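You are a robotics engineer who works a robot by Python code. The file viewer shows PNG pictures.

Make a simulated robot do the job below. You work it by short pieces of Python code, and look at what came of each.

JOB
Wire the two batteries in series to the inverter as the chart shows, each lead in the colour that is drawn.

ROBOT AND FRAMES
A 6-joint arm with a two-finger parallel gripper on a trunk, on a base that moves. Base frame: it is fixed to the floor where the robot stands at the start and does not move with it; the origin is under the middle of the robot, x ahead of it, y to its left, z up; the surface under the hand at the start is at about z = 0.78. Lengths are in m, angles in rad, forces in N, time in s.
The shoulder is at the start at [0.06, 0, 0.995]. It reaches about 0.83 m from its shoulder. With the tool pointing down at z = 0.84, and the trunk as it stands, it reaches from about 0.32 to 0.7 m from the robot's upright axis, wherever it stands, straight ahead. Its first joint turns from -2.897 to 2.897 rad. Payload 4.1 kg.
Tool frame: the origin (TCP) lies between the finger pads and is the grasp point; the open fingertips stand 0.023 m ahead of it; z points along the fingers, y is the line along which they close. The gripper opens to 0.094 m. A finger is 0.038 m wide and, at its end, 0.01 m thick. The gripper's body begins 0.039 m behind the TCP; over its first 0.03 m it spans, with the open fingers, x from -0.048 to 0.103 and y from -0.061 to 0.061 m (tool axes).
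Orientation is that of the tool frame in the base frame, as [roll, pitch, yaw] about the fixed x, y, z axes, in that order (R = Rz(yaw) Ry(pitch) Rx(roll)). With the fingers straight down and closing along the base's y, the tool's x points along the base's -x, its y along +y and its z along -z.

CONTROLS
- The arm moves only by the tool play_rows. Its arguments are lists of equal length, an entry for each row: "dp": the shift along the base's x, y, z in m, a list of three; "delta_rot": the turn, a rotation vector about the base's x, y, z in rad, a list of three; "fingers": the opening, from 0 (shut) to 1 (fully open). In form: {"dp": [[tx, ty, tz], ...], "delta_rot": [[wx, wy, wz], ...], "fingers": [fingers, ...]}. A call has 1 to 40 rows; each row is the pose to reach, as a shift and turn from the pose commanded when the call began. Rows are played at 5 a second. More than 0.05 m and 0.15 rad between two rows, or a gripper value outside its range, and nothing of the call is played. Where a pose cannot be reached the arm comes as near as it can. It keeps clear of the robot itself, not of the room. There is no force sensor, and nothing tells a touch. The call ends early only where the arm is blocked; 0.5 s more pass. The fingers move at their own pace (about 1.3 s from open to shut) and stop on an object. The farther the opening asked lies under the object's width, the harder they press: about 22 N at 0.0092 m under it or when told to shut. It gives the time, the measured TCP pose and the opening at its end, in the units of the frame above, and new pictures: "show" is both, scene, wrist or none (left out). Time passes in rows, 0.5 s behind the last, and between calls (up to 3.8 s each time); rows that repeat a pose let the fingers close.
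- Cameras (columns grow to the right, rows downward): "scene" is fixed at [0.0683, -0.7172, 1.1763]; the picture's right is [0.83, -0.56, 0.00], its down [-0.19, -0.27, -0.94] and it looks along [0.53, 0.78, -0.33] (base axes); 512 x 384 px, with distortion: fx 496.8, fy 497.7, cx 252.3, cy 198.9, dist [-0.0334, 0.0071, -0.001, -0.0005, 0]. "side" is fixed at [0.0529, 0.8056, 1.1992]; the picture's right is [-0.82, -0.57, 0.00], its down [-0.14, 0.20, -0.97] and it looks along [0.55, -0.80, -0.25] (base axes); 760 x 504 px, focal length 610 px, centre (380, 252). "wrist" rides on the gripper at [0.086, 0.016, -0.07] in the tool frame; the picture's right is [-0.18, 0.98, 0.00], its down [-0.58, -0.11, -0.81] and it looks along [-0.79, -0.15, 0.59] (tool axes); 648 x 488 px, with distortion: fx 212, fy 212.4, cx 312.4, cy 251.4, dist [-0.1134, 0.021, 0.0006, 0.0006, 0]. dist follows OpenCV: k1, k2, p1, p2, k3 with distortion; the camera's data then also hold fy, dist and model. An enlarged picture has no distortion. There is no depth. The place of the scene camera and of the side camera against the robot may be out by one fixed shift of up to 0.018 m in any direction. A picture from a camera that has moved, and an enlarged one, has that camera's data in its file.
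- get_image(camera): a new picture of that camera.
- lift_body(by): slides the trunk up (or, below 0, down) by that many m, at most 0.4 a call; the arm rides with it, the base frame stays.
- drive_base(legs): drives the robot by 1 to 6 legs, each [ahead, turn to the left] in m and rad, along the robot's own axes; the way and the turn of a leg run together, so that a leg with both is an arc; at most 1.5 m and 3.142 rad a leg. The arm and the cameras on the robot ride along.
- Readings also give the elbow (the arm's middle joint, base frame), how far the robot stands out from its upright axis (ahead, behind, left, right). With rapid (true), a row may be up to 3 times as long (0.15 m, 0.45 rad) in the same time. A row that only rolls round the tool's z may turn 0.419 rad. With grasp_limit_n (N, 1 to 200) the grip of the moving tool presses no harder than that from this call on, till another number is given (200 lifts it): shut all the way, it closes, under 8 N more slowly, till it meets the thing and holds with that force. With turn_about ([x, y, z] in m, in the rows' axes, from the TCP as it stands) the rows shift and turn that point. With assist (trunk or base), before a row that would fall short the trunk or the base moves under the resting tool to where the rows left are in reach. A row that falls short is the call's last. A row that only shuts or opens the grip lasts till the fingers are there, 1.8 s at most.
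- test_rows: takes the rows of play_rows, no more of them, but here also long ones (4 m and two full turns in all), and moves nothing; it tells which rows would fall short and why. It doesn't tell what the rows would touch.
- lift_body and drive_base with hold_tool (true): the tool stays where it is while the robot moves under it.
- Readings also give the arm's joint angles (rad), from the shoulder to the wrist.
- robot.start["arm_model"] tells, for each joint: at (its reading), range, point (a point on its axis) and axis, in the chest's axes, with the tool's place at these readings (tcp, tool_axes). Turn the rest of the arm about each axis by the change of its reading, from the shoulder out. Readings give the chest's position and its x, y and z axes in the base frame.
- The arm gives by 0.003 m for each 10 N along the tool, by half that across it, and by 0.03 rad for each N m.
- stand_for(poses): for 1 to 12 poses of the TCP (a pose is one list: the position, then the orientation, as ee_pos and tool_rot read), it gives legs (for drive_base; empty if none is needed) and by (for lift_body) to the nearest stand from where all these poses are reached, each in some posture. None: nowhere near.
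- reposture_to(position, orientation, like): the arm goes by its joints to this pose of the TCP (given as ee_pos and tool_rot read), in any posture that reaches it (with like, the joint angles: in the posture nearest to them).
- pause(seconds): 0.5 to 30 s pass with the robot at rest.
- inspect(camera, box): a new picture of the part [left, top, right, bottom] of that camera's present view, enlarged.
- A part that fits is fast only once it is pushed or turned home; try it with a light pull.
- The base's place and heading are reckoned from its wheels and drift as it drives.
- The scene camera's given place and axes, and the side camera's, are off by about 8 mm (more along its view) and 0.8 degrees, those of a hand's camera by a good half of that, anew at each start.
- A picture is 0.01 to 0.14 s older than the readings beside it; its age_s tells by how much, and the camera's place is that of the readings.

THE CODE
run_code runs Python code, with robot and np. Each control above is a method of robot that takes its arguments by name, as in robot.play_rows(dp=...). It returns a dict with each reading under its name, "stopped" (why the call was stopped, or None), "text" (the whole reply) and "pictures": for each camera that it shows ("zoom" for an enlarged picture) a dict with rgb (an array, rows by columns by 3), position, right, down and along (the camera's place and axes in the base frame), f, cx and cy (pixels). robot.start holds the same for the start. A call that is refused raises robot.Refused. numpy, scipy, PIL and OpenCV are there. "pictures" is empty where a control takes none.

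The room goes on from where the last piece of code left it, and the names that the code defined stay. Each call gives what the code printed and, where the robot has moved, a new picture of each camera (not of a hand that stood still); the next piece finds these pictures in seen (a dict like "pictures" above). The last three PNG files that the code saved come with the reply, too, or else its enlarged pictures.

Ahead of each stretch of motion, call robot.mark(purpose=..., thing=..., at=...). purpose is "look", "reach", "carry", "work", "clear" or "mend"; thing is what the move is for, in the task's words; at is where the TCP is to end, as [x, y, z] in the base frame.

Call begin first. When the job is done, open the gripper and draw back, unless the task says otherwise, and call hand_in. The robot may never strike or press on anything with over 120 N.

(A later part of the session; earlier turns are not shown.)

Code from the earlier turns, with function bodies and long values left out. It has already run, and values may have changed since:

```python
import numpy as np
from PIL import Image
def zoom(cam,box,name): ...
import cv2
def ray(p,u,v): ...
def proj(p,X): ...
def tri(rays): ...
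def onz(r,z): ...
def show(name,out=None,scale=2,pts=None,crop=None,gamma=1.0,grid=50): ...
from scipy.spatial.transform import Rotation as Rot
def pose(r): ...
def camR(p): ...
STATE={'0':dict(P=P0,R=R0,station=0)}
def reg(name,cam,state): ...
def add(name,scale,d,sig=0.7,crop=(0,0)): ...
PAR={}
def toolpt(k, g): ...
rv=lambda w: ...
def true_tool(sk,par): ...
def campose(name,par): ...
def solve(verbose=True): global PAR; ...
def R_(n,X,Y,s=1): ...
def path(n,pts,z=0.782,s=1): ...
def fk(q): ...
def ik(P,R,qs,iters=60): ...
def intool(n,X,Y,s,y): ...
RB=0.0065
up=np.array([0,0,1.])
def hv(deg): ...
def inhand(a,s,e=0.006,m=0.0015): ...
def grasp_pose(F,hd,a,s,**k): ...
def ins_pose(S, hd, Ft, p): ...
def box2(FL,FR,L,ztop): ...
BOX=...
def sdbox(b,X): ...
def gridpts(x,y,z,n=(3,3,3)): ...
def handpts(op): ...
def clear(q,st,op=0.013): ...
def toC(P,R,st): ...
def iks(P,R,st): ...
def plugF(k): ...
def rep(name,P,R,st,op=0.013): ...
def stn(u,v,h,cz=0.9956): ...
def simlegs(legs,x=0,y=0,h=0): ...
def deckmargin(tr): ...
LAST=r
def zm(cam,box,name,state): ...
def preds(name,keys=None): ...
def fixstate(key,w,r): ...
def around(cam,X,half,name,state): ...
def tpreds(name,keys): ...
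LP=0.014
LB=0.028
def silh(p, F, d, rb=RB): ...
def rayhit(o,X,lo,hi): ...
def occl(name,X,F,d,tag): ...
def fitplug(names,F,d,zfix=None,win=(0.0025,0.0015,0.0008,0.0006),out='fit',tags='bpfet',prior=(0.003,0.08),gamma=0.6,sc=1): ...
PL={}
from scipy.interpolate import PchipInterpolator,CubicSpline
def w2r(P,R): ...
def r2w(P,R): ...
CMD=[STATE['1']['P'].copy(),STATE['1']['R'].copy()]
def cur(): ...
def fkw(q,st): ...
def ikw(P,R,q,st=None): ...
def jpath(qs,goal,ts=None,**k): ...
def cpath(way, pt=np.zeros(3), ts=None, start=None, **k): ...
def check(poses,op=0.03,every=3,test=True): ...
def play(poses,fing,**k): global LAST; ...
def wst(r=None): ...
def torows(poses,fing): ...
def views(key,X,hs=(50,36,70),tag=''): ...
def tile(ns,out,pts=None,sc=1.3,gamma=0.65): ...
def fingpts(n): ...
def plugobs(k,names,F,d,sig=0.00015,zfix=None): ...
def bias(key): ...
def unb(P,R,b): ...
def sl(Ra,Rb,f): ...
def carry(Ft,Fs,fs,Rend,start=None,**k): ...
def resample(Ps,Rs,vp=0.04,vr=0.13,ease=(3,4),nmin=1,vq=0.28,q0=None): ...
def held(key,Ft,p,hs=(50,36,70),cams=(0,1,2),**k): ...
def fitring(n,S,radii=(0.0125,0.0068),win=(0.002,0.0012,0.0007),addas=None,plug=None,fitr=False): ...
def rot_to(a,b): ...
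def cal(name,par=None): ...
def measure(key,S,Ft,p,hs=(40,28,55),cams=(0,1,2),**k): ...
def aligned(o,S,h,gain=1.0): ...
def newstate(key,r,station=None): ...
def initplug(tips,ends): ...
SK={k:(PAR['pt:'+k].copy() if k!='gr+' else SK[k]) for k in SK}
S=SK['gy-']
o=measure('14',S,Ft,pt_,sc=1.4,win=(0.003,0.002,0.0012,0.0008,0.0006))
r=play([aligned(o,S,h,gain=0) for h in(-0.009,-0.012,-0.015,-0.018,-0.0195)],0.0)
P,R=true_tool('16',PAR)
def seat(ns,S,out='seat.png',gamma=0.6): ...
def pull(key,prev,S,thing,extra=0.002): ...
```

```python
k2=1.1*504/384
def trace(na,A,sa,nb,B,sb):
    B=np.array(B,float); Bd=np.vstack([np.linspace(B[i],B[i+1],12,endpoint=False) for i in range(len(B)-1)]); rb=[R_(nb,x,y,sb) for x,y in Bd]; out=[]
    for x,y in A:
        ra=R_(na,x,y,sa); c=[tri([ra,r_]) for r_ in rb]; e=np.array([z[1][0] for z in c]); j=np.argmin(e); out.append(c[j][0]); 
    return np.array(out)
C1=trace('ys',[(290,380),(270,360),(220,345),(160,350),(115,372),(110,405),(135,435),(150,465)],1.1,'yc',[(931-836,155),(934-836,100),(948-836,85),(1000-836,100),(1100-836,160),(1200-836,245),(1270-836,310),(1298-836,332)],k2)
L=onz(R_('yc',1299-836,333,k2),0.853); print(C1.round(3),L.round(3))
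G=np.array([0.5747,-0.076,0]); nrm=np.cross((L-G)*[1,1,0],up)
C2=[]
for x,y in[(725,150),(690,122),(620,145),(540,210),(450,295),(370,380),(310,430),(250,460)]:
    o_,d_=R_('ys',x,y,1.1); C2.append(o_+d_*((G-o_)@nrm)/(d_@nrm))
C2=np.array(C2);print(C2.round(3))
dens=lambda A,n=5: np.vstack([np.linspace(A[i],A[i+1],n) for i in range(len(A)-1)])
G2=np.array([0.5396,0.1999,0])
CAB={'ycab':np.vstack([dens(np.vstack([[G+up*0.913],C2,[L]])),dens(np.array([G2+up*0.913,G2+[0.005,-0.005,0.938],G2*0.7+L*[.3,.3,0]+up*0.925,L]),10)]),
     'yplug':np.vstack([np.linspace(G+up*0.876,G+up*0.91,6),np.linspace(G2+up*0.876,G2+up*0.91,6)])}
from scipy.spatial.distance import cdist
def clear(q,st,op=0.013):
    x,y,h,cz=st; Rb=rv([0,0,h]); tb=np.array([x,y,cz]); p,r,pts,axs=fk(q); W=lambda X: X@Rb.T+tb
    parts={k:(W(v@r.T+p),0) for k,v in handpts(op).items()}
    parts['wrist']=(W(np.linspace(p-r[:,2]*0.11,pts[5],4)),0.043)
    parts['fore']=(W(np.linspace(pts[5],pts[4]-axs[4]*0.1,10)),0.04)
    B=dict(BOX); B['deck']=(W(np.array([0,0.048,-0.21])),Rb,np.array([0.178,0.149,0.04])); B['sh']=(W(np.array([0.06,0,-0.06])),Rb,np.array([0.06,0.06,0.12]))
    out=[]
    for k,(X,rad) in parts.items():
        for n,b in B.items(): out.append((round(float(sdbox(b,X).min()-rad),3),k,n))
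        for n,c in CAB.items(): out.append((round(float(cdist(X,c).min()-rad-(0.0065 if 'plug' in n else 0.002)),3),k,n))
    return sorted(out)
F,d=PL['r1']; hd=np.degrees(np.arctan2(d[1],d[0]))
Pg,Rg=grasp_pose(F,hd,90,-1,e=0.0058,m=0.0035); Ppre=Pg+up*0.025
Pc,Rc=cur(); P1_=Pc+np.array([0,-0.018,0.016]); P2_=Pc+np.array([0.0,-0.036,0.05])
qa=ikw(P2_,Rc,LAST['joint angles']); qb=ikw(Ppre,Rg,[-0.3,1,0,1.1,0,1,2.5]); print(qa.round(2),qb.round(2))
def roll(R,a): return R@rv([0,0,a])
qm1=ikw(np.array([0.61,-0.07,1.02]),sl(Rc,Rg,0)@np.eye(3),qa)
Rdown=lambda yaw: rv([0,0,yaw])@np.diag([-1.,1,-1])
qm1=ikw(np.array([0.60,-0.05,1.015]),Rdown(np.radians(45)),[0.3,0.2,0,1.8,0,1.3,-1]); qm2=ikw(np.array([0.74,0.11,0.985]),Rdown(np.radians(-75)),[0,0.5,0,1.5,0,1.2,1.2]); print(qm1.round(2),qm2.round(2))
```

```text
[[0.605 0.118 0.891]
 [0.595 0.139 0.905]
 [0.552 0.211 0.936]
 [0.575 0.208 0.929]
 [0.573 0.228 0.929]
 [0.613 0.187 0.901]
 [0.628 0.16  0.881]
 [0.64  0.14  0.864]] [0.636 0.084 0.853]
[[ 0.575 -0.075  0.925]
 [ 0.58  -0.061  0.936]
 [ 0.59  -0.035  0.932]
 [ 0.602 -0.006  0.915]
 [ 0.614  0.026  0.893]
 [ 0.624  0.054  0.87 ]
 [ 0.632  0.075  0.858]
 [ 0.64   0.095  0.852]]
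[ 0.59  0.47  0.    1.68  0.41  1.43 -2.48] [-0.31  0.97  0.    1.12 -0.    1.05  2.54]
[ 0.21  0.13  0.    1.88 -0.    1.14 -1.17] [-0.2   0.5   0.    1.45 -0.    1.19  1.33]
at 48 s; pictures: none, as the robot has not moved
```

```python
def jdense(qs,ts,a,b,n=150):
    st=wst(); f=CubicSpline(ts,np.array(qs),bc_type='natural'); T=np.linspace(0,1,n); PR=[fkw(f(t),st) for t in T]
    e0=a[0]-PR[0][0];w0=Rot.from_matrix(a[1]@PR[0][1].T).as_rotvec(); e1=b[0]-PR[-1][0];w1=Rot.from_matrix(b[1]@PR[-1][1].T).as_rotvec()
    return [p+e0*(1-t)+e1*t for (p,r),t in zip(PR,T)],[rv(w0*(1-t)+w1*t)@r for (p,r),t in zip(PR,T)]
qm3=ikw(Ppre+np.array([-0.012,-0.008,0.055]),rv([0,0,0.3])@Rg,qb)
Ps,Rs=jdense([qa,qm1,qm2,qm3,qb],[0,0.27,0.68,0.9,1],(P2_,Rc),(Ppre,Rg))
pathR=resample(Ps,Rs,vp=0.04,vr=0.142,ease=(0,2),q0=qa); print(len(pathR))
ret=cpath([(P1_,Rc),(P2_,Rc)],vp=0.02,ease=(2,0))
_=check(ret+pathR,op=0.026,every=4,test=False)
sv=[c.copy() for c in CMD]; CMD[0],CMD[1]=w2r(P2_,Rc); rows=torows(pathR,0.3); CMD[:]=sv
print(np.linalg.norm(np.diff(rows['delta_rot'],axis=0),axis=1).round(3))
print(robot.test_rows(**torows([ret[1],ret[-1]]+pathR[1::2]+[pathR[-1],(Pg,Rg)],0.3))['text'])
```

```text
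31
0 [ 0.575 -0.102  0.911] [ 0.54  0.49  1.81  0.44  1.28 -2.51]  [(0.006, 'fing', 'yplug'), (0.008, 'fing', 'grey')]
4 [ 0.575 -0.134  0.958] [ 0.59  0.47  1.68  0.41  1.43 -2.48]  [(0.039, 'fing', 'ycab'), (0.044, 'fing', 'yplug')]
8 [ 0.583 -0.086  0.991] [ 0.37  0.23  1.83  0.14  1.24 -1.79]  [(0.035, 'fing', 'ycab'), (0.054, 'fing', 'yplug')]
12 [ 0.606 -0.042  1.019] [ 0.18  0.12  1.87 -0.02  1.13 -1.03]  [(0.059, 'fing', 'ycab'), (0.084, 'fing', 'yplug')]
16 [ 6.390e-01 -1.000e-03  1.028e+00] [ 0.04  0.15  1.81 -0.06  1.12 -0.32]  [(0.08, 'fing', 'ycab'), (0.112, 'fing', 'yplug')]
20 [0.677 0.04  1.024] [-0.06  0.25  1.69 -0.04  1.15  0.34]  [(0.101, 'fing', 'ycab'), (0.14, 'body', 'ycab')]
24 [0.716 0.084 1.004] [-0.15  0.4   1.54 -0.01  1.19  0.98]  [(0.12, 'fing', 'chart'), (0.126, 'body', 'chart')]
28 [0.761 0.132 0.962] [-0.24  0.6   1.36  0.01  1.19  1.62]  [(0.098, 'fing', 'green'), (0.106, 'body', 'chart')]
32 [0.804 0.172 0.881] [-0.3   0.85  1.18 -0.    1.11  2.25]  [(0.077, 'fing', 'table'), (0.09, 'body', 'green')]
35 [0.815 0.179 0.829] [-0.31  0.97  1.12  0.    1.05  2.54]  [(0.025, 'fing', 'table'), (0.075, 'cam', 'wall')]
[0.14  0.14  0.14  0.141 0.141 0.141 0.142 0.142 0.143 0.143 0.144 0.144
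 0.144 0.144 0.145 0.145 0.145 0.145 0.145 0.145 0.145 0.146 0.147 0.149
 0.151 0.154 0.156 0.157 0.106 0.054]
every row is in reach
at 48 s; pictures: scene, wrist, side
```

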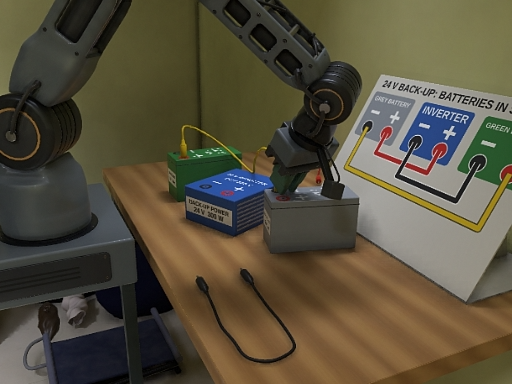

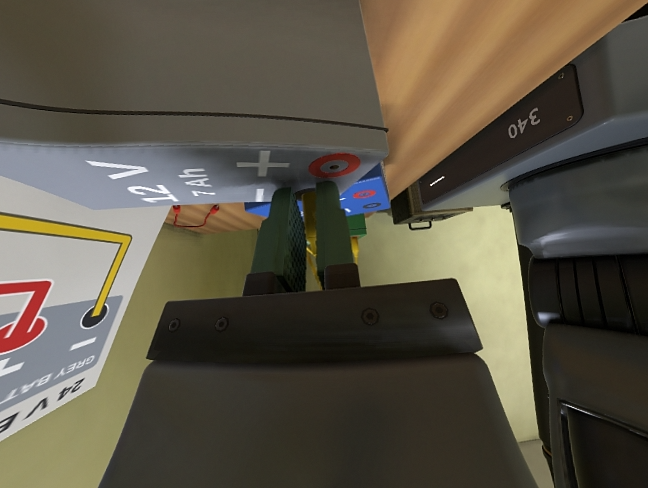

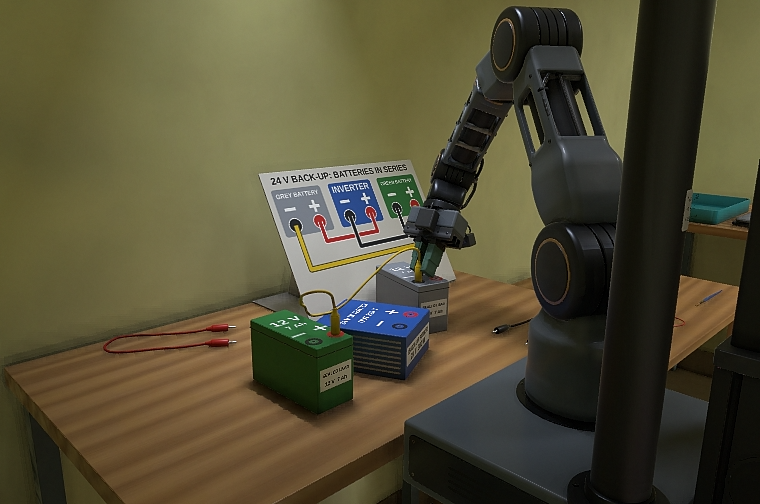

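```python
robot.mark(purpose='clear',thing='yellow plug in grey battery -',at=P2_.round(3).tolist())
r=play([cur()]+ret,0.27)
pathR=resample(Ps,Rs,vp=0.04,vr=0.127,ease=(1,3)); print(len(pathR))
robot.mark(purpose='reach',thing='red lead, first plug',at=Pg.round(3).tolist())
r=play(pathR,0.29)
newstate('18',r)
ns=views('18',F-0.01*d+up*0.005,hs=(50,36,70))
F2,d2=fitplug(ns[:2],F,d,out='f2');F3,d3=fitplug(ns[2:],F2,d2,zfix=0.7868,out='f2')
F,d=fitplug(ns,F2,d2,sc=1.2)
```

```text
t 50.4 meas-cmd mm [0.7 0.6 0.4] mrad [ 4. -0.  0.] open 0.0247 q [ 0.59  0.46  1.68  0.41  1.44 -2.48] chest [0.174, 0.1073, 0.9956]
36
t 58.0 meas-cmd mm [-0.2  0.3 -1. ] mrad [ 2.  3. -3.] open 0.027 q [-0.31  0.97  1.12  0.    1.05  2.54] chest [0.1741, 0.1074, 0.9956]
state 18 P [0.8157 0.178  0.8287] cam-ee (array([0.0002, 0.0001, 0.0016]), array([ 0.0004, -0.0003, -0.0011]))
F [0.7989 0.1642 0.7867] d [-0.746 -0.666  0.002] hd -138.2 {'side18': (58, 0.17), 'scene18': (59, 0.09)}
F [0.7982 0.1642 0.7868] d [-0.748 -0.663  0.014] hd -138.4 {'wrist18': (51, 0.07)}
F [0.7986 0.1642 0.7868] d [-0.744 -0.668  0.005] hd -138.1 {'side18': (57, 0.15), 'scene18': (59, 0.12), 'wrist18': (51, 0.18)}
at 58 s; pictures: scene, wrist, side, f2.png, fit.png
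```

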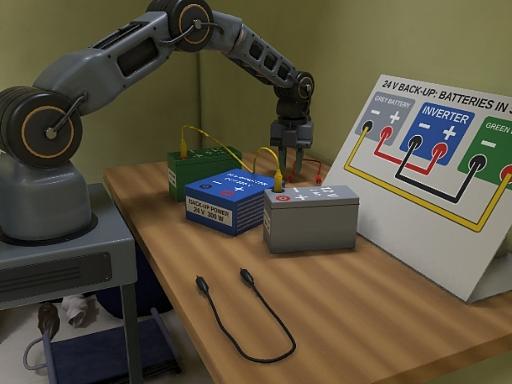

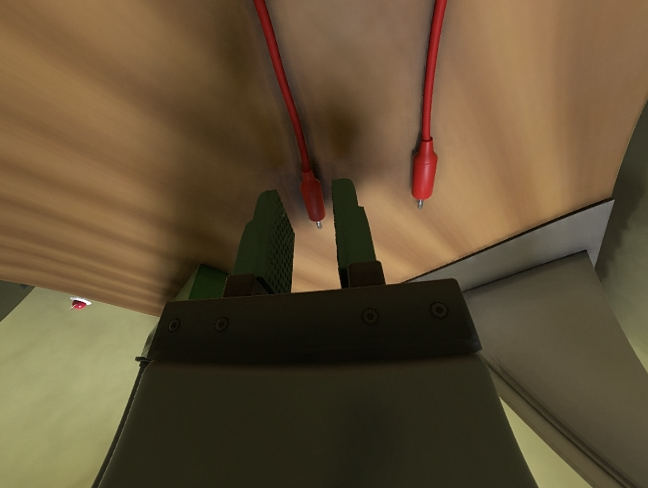

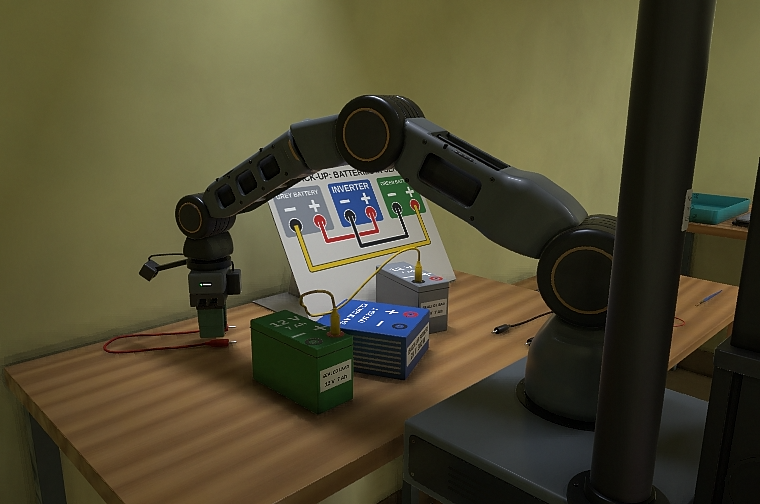

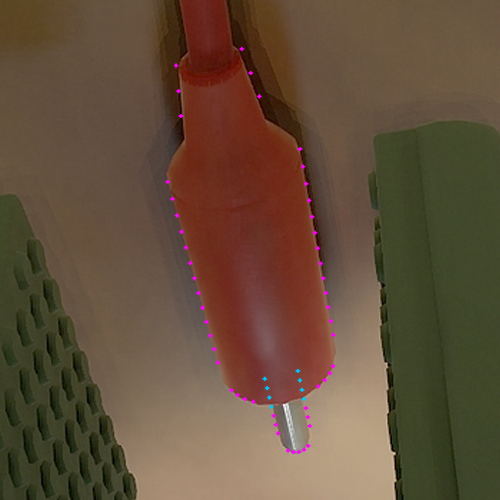

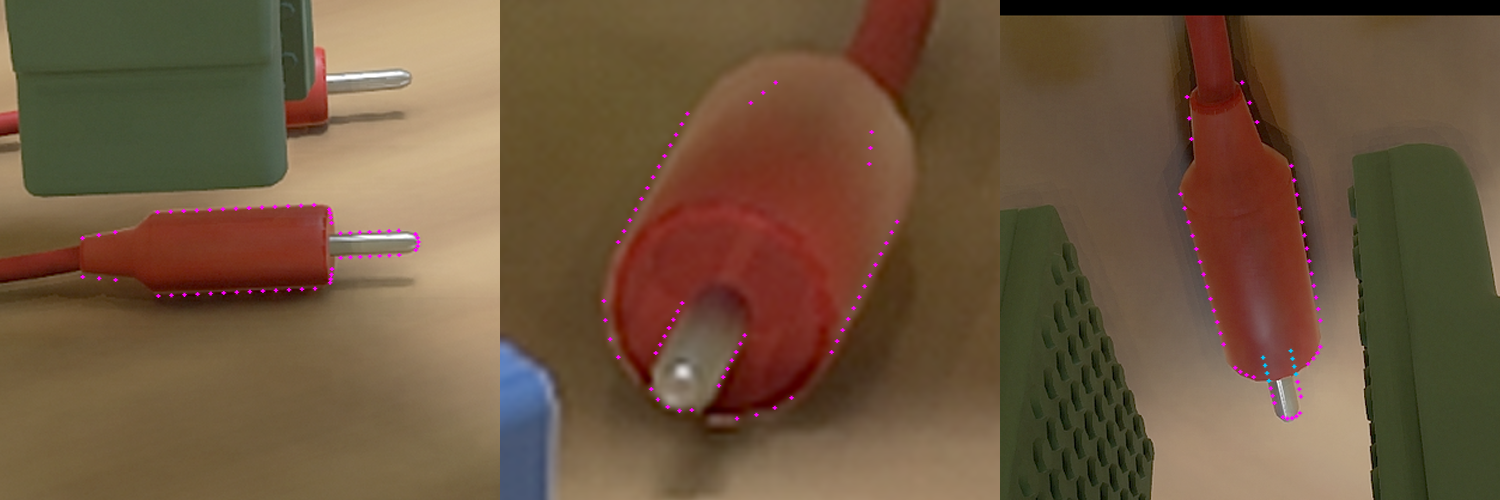

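```python
F=np.array([0.7985,0.1642,0.7868]);hd=-138.2
GK=dict(e=0.0056,m=0.007)
Pg,Rg=grasp_pose(F,hd,90,-1,**GK)
b=bias('18'); print(b[0]); b=(b[0]*0.7,np.eye(3)); tgt=unb(Pg,Rg,b)
r=play(cpath([(tgt[0]+up*0.011,tgt[1]),tgt],vp=0.009,ease=(1,3)),0.26)
r=play([cur()],0.0)
newstate('19',r)
o=held('19',*inhand(90,-1,**GK),prior=(0.001,0.02),sc=1.3)
Ft,pt_=o[0]*[1,0,1],np.array([-1.,0,0])
S=SK['in+']; Pi,Ri=ins_pose(S,41,Ft,pt_)
Fc=cur()[0]+cur()[1]@Ft
path6=carry(Ft,[Fc+[-0.003,-0.003,0.025],(0.755,0.13,0.875),(0.66,0.075,0.905),(0.575,0.04,0.895),(0.537,0.021,0.882),S+up*0.023],[0.0,0.06,0.2,0.42,0.8,1],Ri,vp=0.025,vr=0.09)
print(len(path6));check(path6,op=0.013,every=2)
```

```text
[-9.83682096e-05  3.01981401e-04 -2.20289212e-04]
t 59.2 meas-cmd mm [ 0.4  0.9 -0.5] mrad [2. 3. 4.] open 0.0238 q [-0.32  1.03  1.09  0.    1.03  2.55] chest [0.1741, 0.1075, 0.9956]
t 60.0 meas-cmd mm [-0.3 -1.3 -0.3] mrad [1. 2. 4.] open 0.0116 q [-0.32  1.02  1.1   0.    1.02  2.55] chest [0.1741, 0.1074, 0.9956]
state 19 P [0.8186 0.1793 0.8038] cam-ee (array([ 0.0004,  0.0009, -0.0005]), array([-0.0001,  0.0018, -0.0013]))
F [0.7992 0.1639 0.7868] d [-0.752 -0.66  -0.002] hd -138.7 {'side19': (32, 0.18), 'scene19': (31, 0.09), 'wrist19': (6, 0.12)}
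in hand [-0.025  -0.0001  0.0171] [-1.    -0.012  0.004] a -89.8 C2 margin 0.0060
28
0 [0.818 0.181 0.81 ] [-0.32  1.01  1.1   0.    1.03  2.55]  [(0.007, 'fing', 'table'), (0.069, 'body', 'table')]
2 [0.812 0.176 0.839] [-0.31  0.94  1.15  0.01  1.04  2.54]  [(0.036, 'fing', 'table'), (0.077, 'cam', 'wall')]
4 [0.79  0.158 0.878] [-0.27  0.77  1.33  0.04  0.99  2.48]  [(0.073, 'fing', 'table'), (0.077, 'body', 'green')]
6 [0.757 0.135 0.904] [-0.22  0.6   1.55  0.11  0.89  2.39]  [(0.073, 'fing', 'green'), (0.075, 'body', 'green')]
8 [0.719 0.112 0.92 ] [-0.15  0.44  1.77  0.21  0.79  2.25]  [(0.065, 'fing', 'green'), (0.069, 'fing', 'inv')]
10 [0.677 0.089 0.929] [-0.06  0.29  1.97  0.35  0.7   2.05]  [(0.048, 'fing', 'ycab'), (0.053, 'fing', 'inv')]
12 [0.634 0.069 0.929] [0.06 0.16 2.18 0.66 0.63 1.67]  [(0.027, 'fing', 'ycab'), (0.035, 'body', 'ycab')]
14 [0.59  0.05  0.925] [0.22 0.08 2.37 1.01 0.66 1.21]  [(0.015, 'body', 'ycab'), (0.015, 'fing', 'ycab')]
16 [0.568 0.039 0.922] [0.36 0.08 2.46 1.26 0.79 0.85]  [(0.019, 'body', 'ycab'), (0.026, 'fing', 'ycab')]
18 [0.552 0.029 0.919] [0.49 0.13 2.52 1.4  0.96 0.6 ]  [(0.028, 'body', 'ycab'), (0.034, 'fing', 'ycab')]
20 [0.538 0.02  0.915] [0.61 0.23 2.54 1.47 1.15 0.4 ]  [(0.037, 'body', 'ycab'), (0.039, 'fing', 'inv')]
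22 [0.528 0.014 0.909] [0.69 0.37 2.54 1.49 1.32 0.24]  [(0.036, 'fing', 'inv'), (0.037, 'body', 'grey')]
24 [0.522 0.009 0.903] [0.74 0.5  2.52 1.49 1.48 0.12]  [(0.033, 'fing', 'inv'), (0.034, 'body', 'inv')]
26 [0.519 0.007 0.899] [0.76 0.58 2.5  1.49 1.56 0.06]  [(0.03, 'fing', 'inv'), (0.032, 'body', 'inv')]
27 [0.519 0.007 0.898] [0.76 0.6  2.49 1.49 1.57 0.05]  [(0.029, 'fing', 'inv'), (0.031, 'body', 'inv')]
every row is in reach
at 60 s; pictures: scene, wrist, side, fit.png
```

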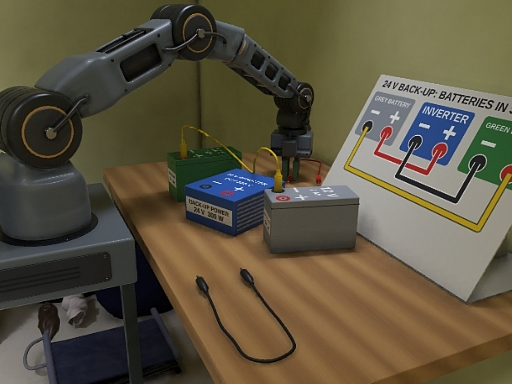

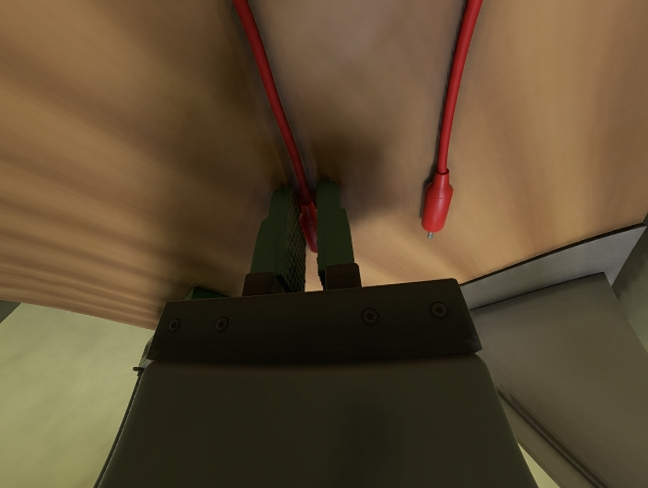

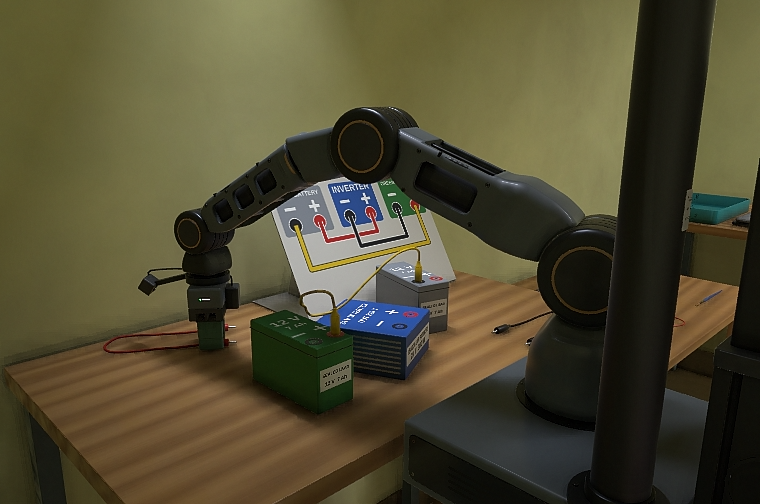

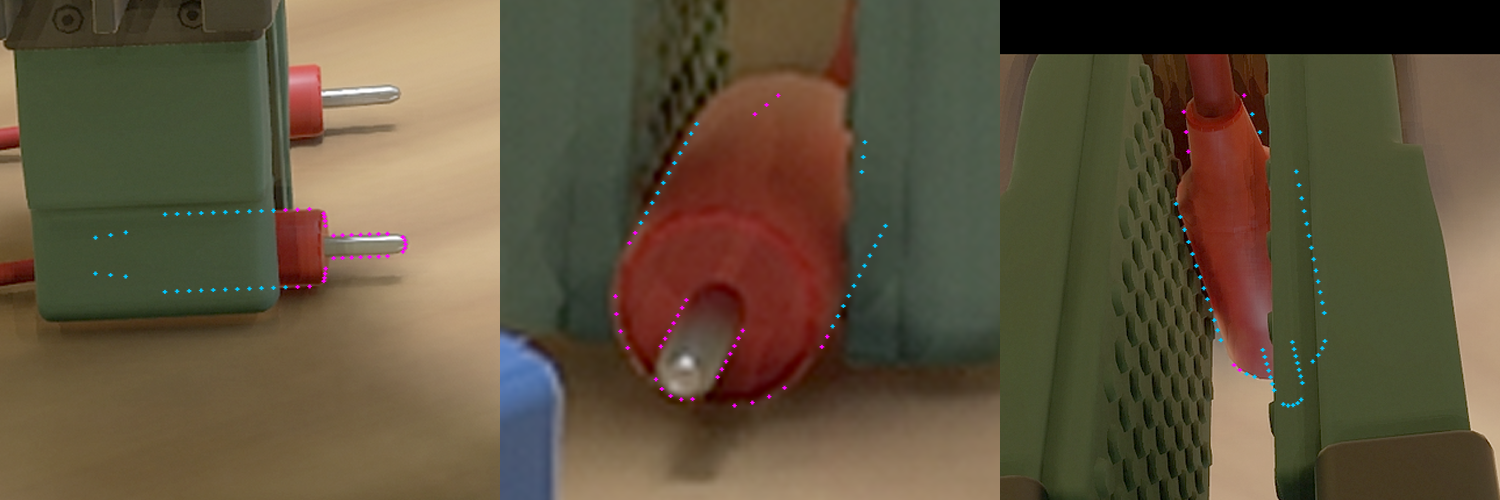

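```python
Pi,Ri=ins_pose(S,45,Ft,pt_)
path6=carry(Ft,[Fc+[-0.003,-0.003,0.025],(0.755,0.13,0.878),(0.66,0.08,0.91),(0.575,0.043,0.90),(0.537,0.021,0.884),S+up*0.023],[0.0,0.05,0.17,0.38,0.8,1],Ri,vp=0.025,vr=0.09)
_=check(path6,op=0.013,every=5)
robot.mark(purpose='carry',thing='red lead, first plug to inverter +',at=Pi.round(3).tolist())
r=play(path6,0.0)
newstate('20',r)
P,R=true_tool('20',PAR)
ns=views('20',S+up*0.02,hs=(42,40,110))
tile(ns,'v.png',lambda n:[proj(cal(n),X) for X in(S,SK['in-'],P+R@Ft,P+R@(Ft+pt_*LP))],sc=1.0)
```

```text
0 [0.818 0.181 0.81 ] [-0.31  1.01  1.1   0.    1.03  2.55]  [(0.007, 'fing', 'table'), (0.069, 'body', 'table')]
5 [0.774 0.147 0.896] [-0.25  0.69  1.42  0.06  0.97  2.45]  [(0.078, 'body', 'green'), (0.082, 'fing', 'green')]
10 [0.672 0.092 0.933] [-0.08  0.28  1.97  0.31  0.74  2.09]  [(0.047, 'fing', 'ycab'), (0.057, 'fing', 'inv')]
15 [0.575 0.045 0.927] [0.29 0.06 2.41 1.08 0.74 1.08]  [(0.017, 'body', 'ycab'), (0.025, 'fing', 'ycab')]
20 [0.538 0.02  0.918] [0.61 0.23 2.51 1.4  1.16 0.44]  [(0.034, 'body', 'ycab'), (0.037, 'body', 'yplug')]
25 [0.521 0.007 0.901] [0.75 0.56 2.46 1.43 1.53 0.12]  [(0.03, 'body', 'grey'), (0.031, 'body', 'inv')]
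27 [0.52  0.006 0.898] [0.75 0.61 2.45 1.42 1.58 0.08]  [(0.029, 'fing', 'inv'), (0.03, 'body', 'grey')]
every row is in reach
t 66.1 meas-cmd mm [-0.4 -0.5 -0.6] mrad [-2.  2.  3.] open 0.0116 q [0.76 0.6  2.45 1.42 1.58 0.09] chest [0.174, 0.1072, 0.9956]
state 20 P [0.5205 0.0038 0.8986] cam-ee (array([0.    , 0.0002, 0.0021]), array([ 0.002 ,  0.0012, -0.0005]))
at 66 s; pictures: scene, wrist, side, tmp.png
```

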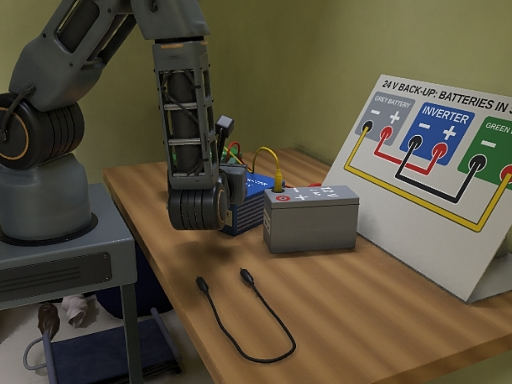

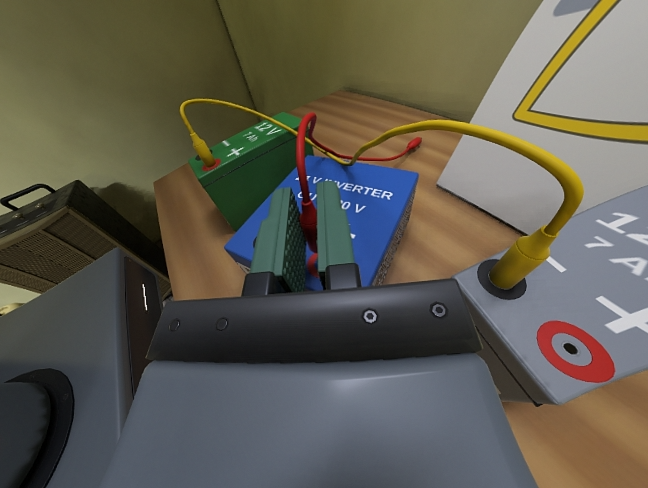

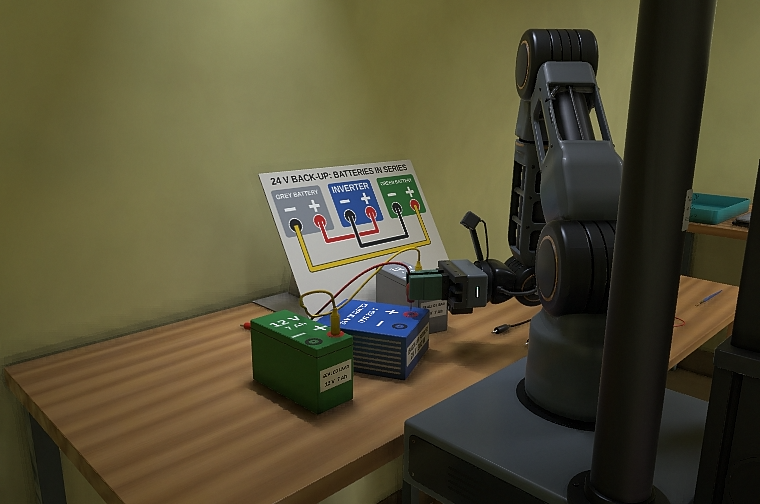

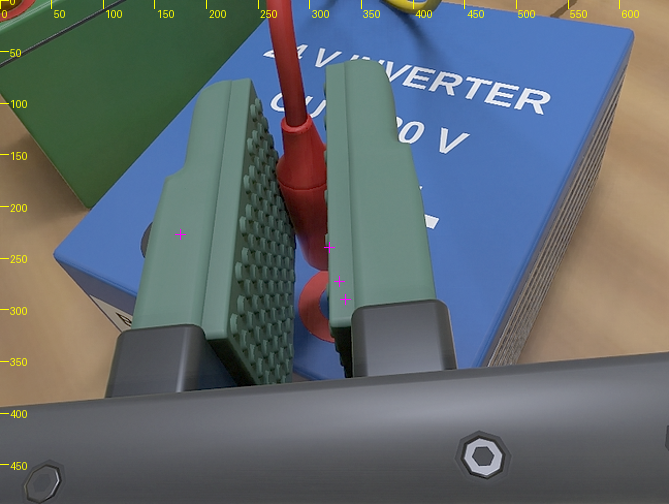

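```python
o=measure('20',S,Ft,pt_,cams=(0,2),hs=(40,28,55),sc=1.5,prior=(0.002,0.03))
around('wrist',SK['gy+'],70,'w20g','20'); print(fitring('w20g',SK['gy+'],radii=(0.012,0.0064))-SK['gy+'])
circ=lambda n,S:[proj(cal(n),S+rr*hv(a)) for rr in(0.012,0.0064) for a in range(0,360,15)]
show('wrist20','w.png',1.6,pts=circ('wrist20',S),gamma=0.7)
```

```text
ring side20  [0.5319 0.0183 0.8502] 91 med px 0.31 
ring lost wrist20
F [0.5318 0.0184 0.8723] d [-0.011  0.006 -1.   ] hd 151.8 {'side20': (38, 0.1), 'wrist20': (4, 0.02)}
in hand [-0.0263 -0.0001  0.0179] [-1.    -0.011 -0.001] a -90.1 C2 margin 0.0073
tip - socket mm [-0.1  0.4  8.1] face [ 0.   0.3 22.1] tilt deg 0.7
   side20 offs [-0.1 -0.1  0. ]
   wrist20 offs [0. 0. 0.]
ring w20g  [ 0.5582 -0.1106  0.8742] 96 med px 0.32 
[-0.00058855 -0.0004732   0.        ]
at 66 s; pictures: fit.png, w.png
```

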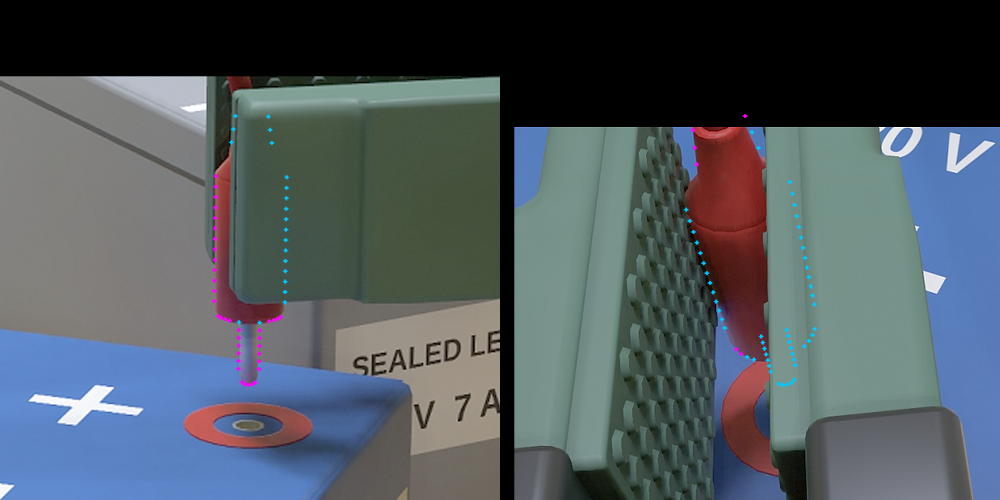

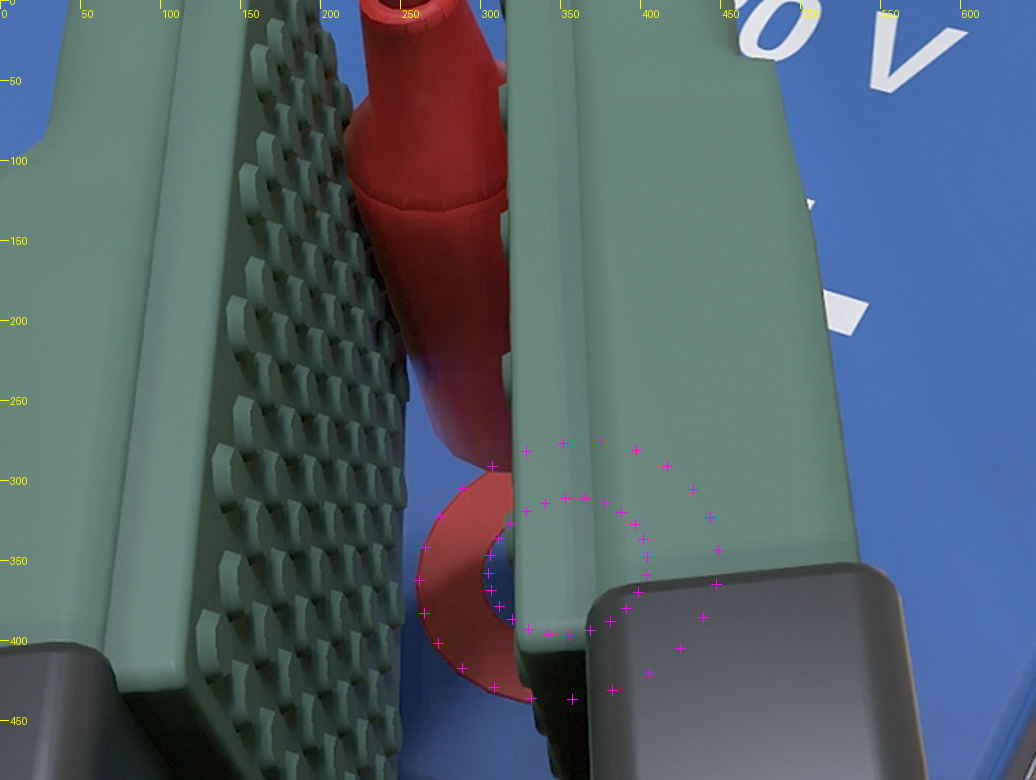

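```python
S2=S+np.array([-0.0002,0.0003,0])
robot.mark(purpose='work',thing='press red plug into inverter +',at=Pi.round(3).tolist())
r=play([aligned(o,S2,h,gain=0) for h in(0.0055,0.003,0.0008,-0.0012,-0.0035,-0.0055)],0.0)
newstate('21',r)
o2=measure('21',S,o[0],o[1],cams=(0,),sc=1.3,tags='bft',prior=(0.001,0.02))
```

```text
t 67.9 meas-cmd mm [-0.1 -0.9  0.1] mrad [1. 3. 6.] open 0.0116 q [0.76 0.65 2.43 1.42 1.58 0.06] chest [0.1737, 0.1074, 0.9957]
state 21 P [0.5207 0.0036 0.8858] cam-ee (array([-0.    ,  0.0008,  0.0022]), array([0.0008, 0.0017, 0.0008]))
ring side21  [0.5319 0.0182 0.8502] 89 med px 0.35 
F [0.5318 0.0182 0.8597] d [-0.016  0.002 -1.   ] hd 172.4 {'side21': (21, 0.06)}
in hand [-0.0261 -0.      0.0177] [-1.    -0.01  -0.009] a -90.5 C2 margin 0.0071
tip - socket mm [-0.2  0.1 -4.5] face [0.  0.  9.5] tilt deg 1.0
   side21 offs [-0.1 -0.1  0. ]
at 68 s; pictures: scene, wrist, side, fit.png
```

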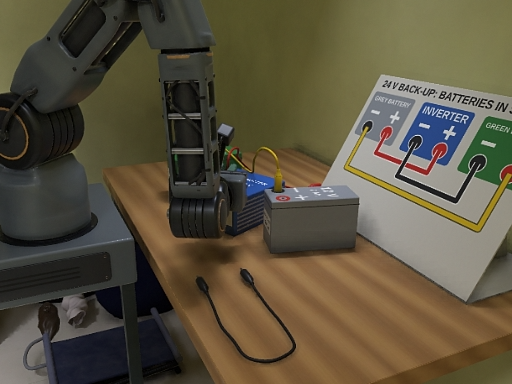

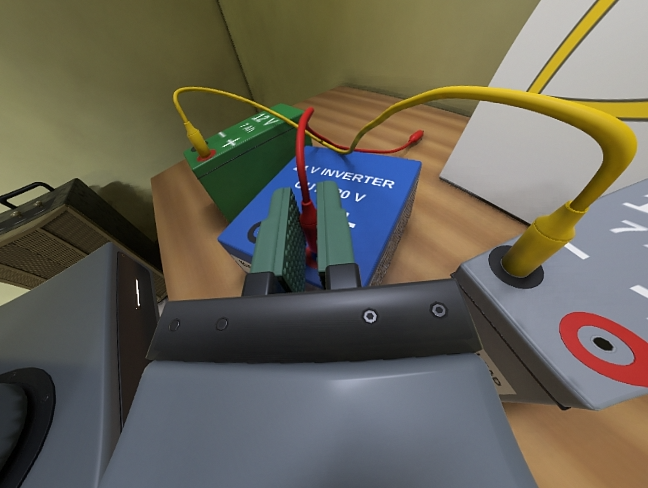

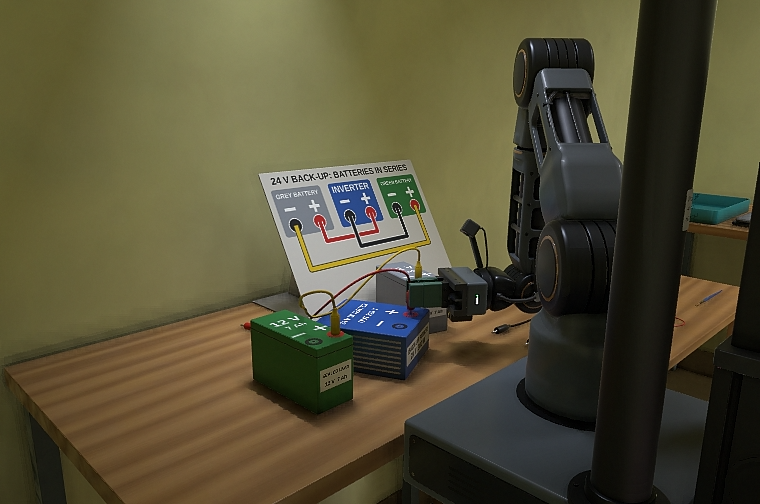

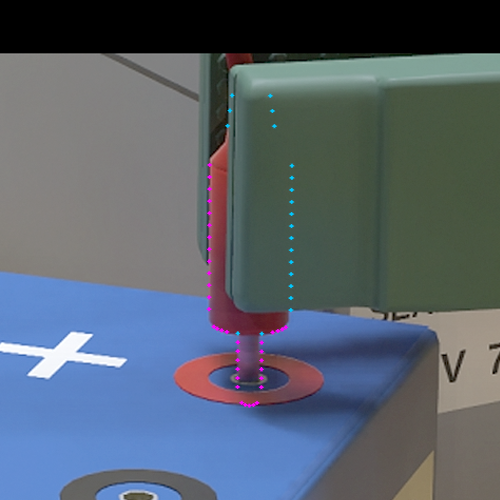

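```python
r=play([aligned(o,S2,h,gain=0) for h in(-0.0085,-0.0115,-0.0145,-0.0165,-0.0175)],0.0)
newstate('22',r)
views('22',S+up*0.017,hs=(40,0,0)); seat(['side21','side22'],S)
```

```text
t 69.2 meas-cmd mm [-0.  -0.7  3.6] mrad [ 1. -3.  3.] open 0.0116 q [0.75 0.7  2.42 1.42 1.58 0.02] chest [0.1742, 0.1063, 0.9946]
state 22 P [0.5212 0.0036 0.8769] cam-ee (array([0.0009, 0.0004, 0.0015]), array([ 0.0019, -0.0001,  0.0002]))
at 69 s; pictures: scene, wrist, side, seat.png
```

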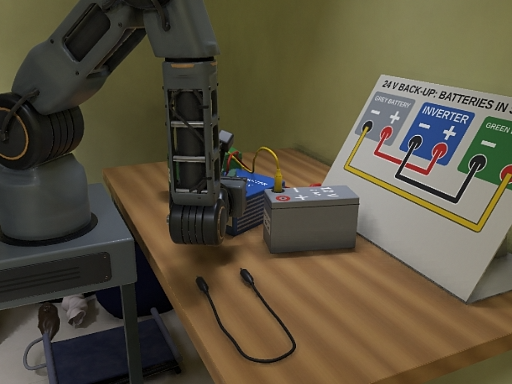

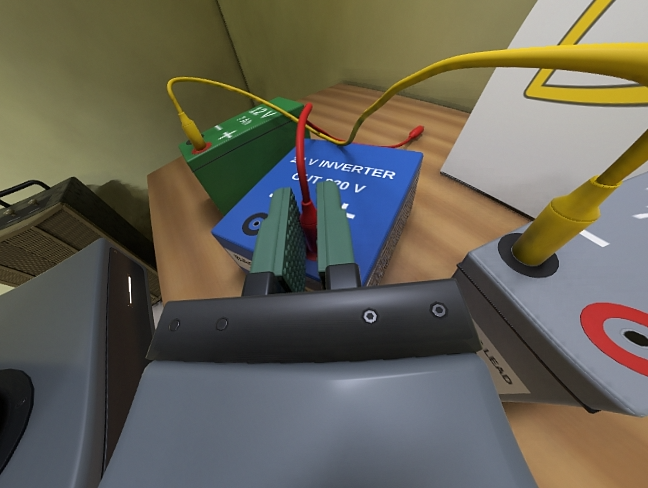

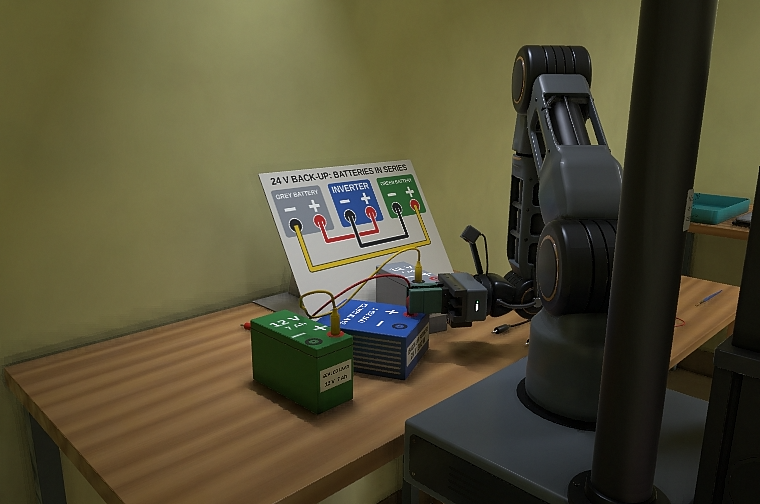

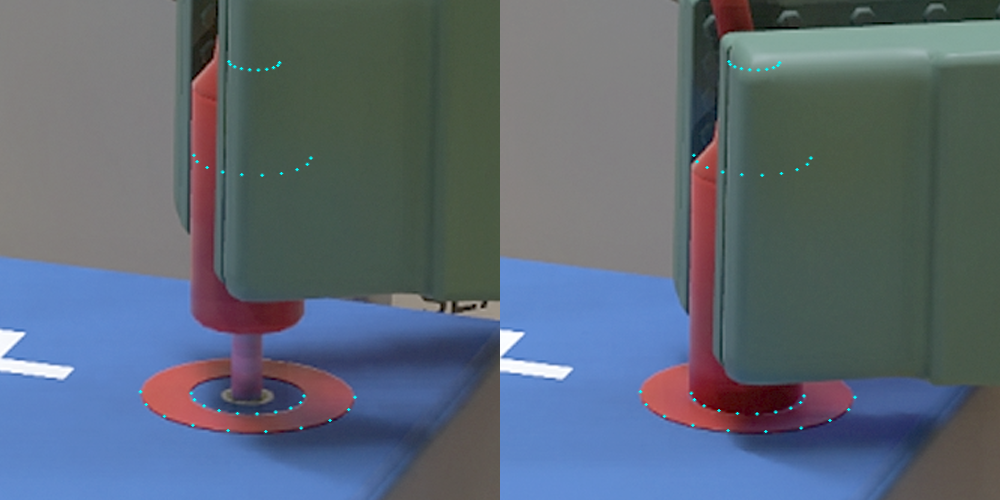

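```python
robot.mark(purpose='work',thing='light pull on red plug in inverter +',at=aligned(o,S2,-0.0131,gain=0)[0].round(3).tolist())
r=play([aligned(o,S2,h,gain=0) for h in(-0.0152,-0.0138,-0.0131)],0.0)
newstate('23',r)
views('23',S+up*0.017,hs=(40,0,0)); seat(['side22','side23'],S)
zm('side',[220,270,370,369],'rs','23'); zm('wrist',[285,95,445,215],'rw','23'); zm('scene',[285,160,345,205],'rc','23')
tile(['rs','rw','rc'],'v.png',sc=1.0)
```

```text
t 69.9 meas-cmd mm [ 0.2 -0.5 -0.6] mrad [-4.  5. -0.] open 0.0116 q [0.76 0.69 2.43 1.42 1.57 0.03] chest [0.1741, 0.107, 0.9948]
state 23 P [0.5213 0.0038 0.8767] cam-ee (array([0.0006, 0.0004, 0.0005]), array([-0.0004,  0.0022,  0.0023]))
at 70 s; pictures: scene, wrist, side, seat.png, tmp.png
```

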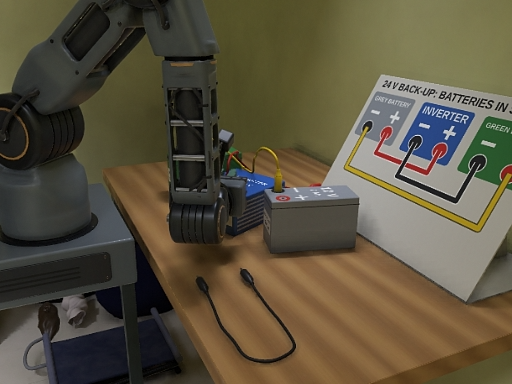

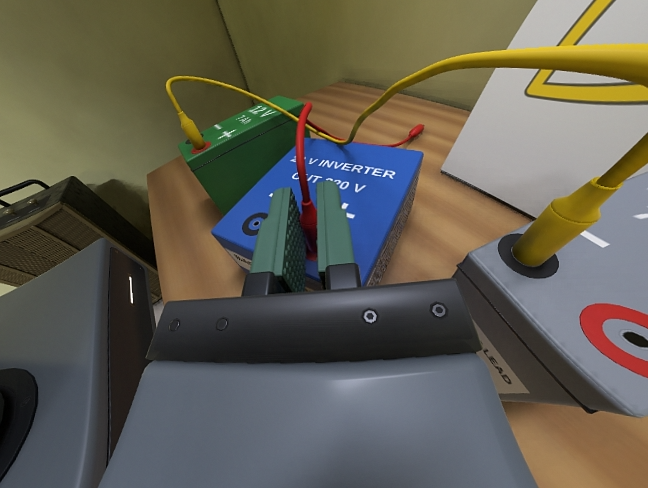

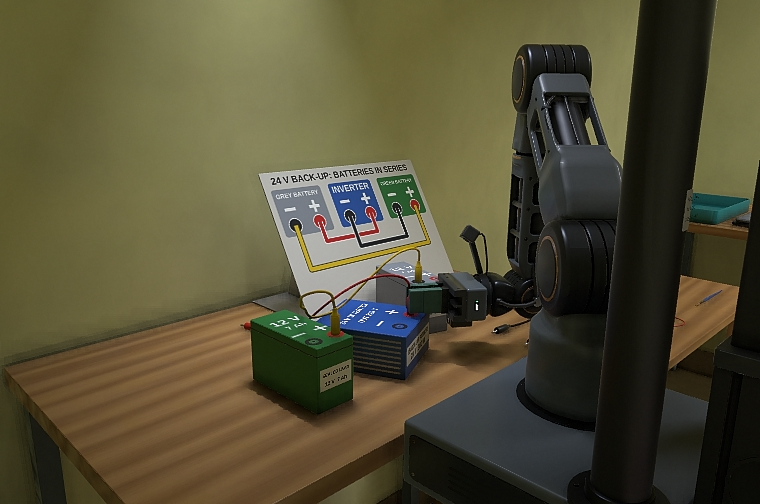

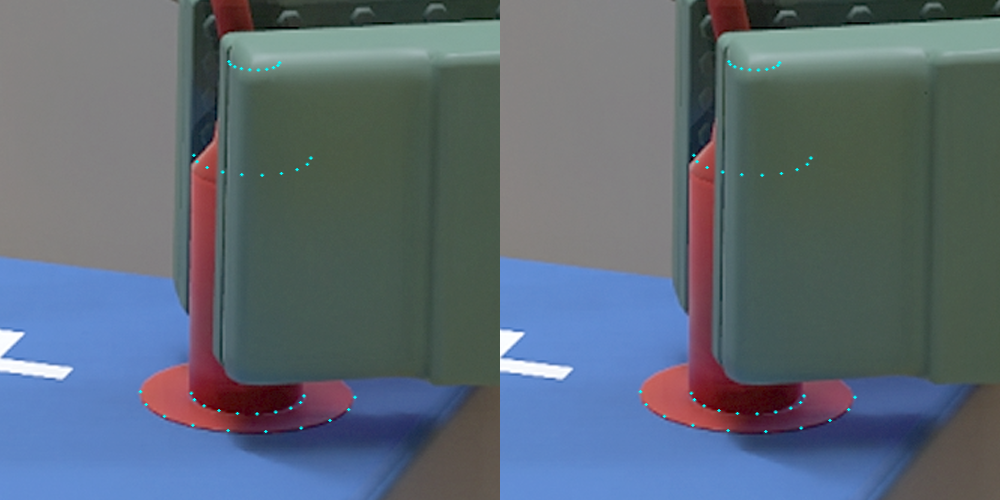

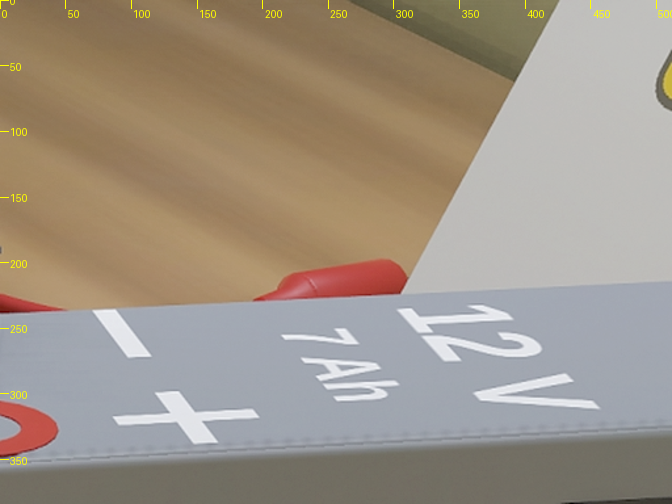

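```python
show('rs','a1.png',1.4,gamma=0.7);show('rw','a2.png',1.6,gamma=0.7)
```

```text
at 70 s; pictures: a1.png, a2.png
```

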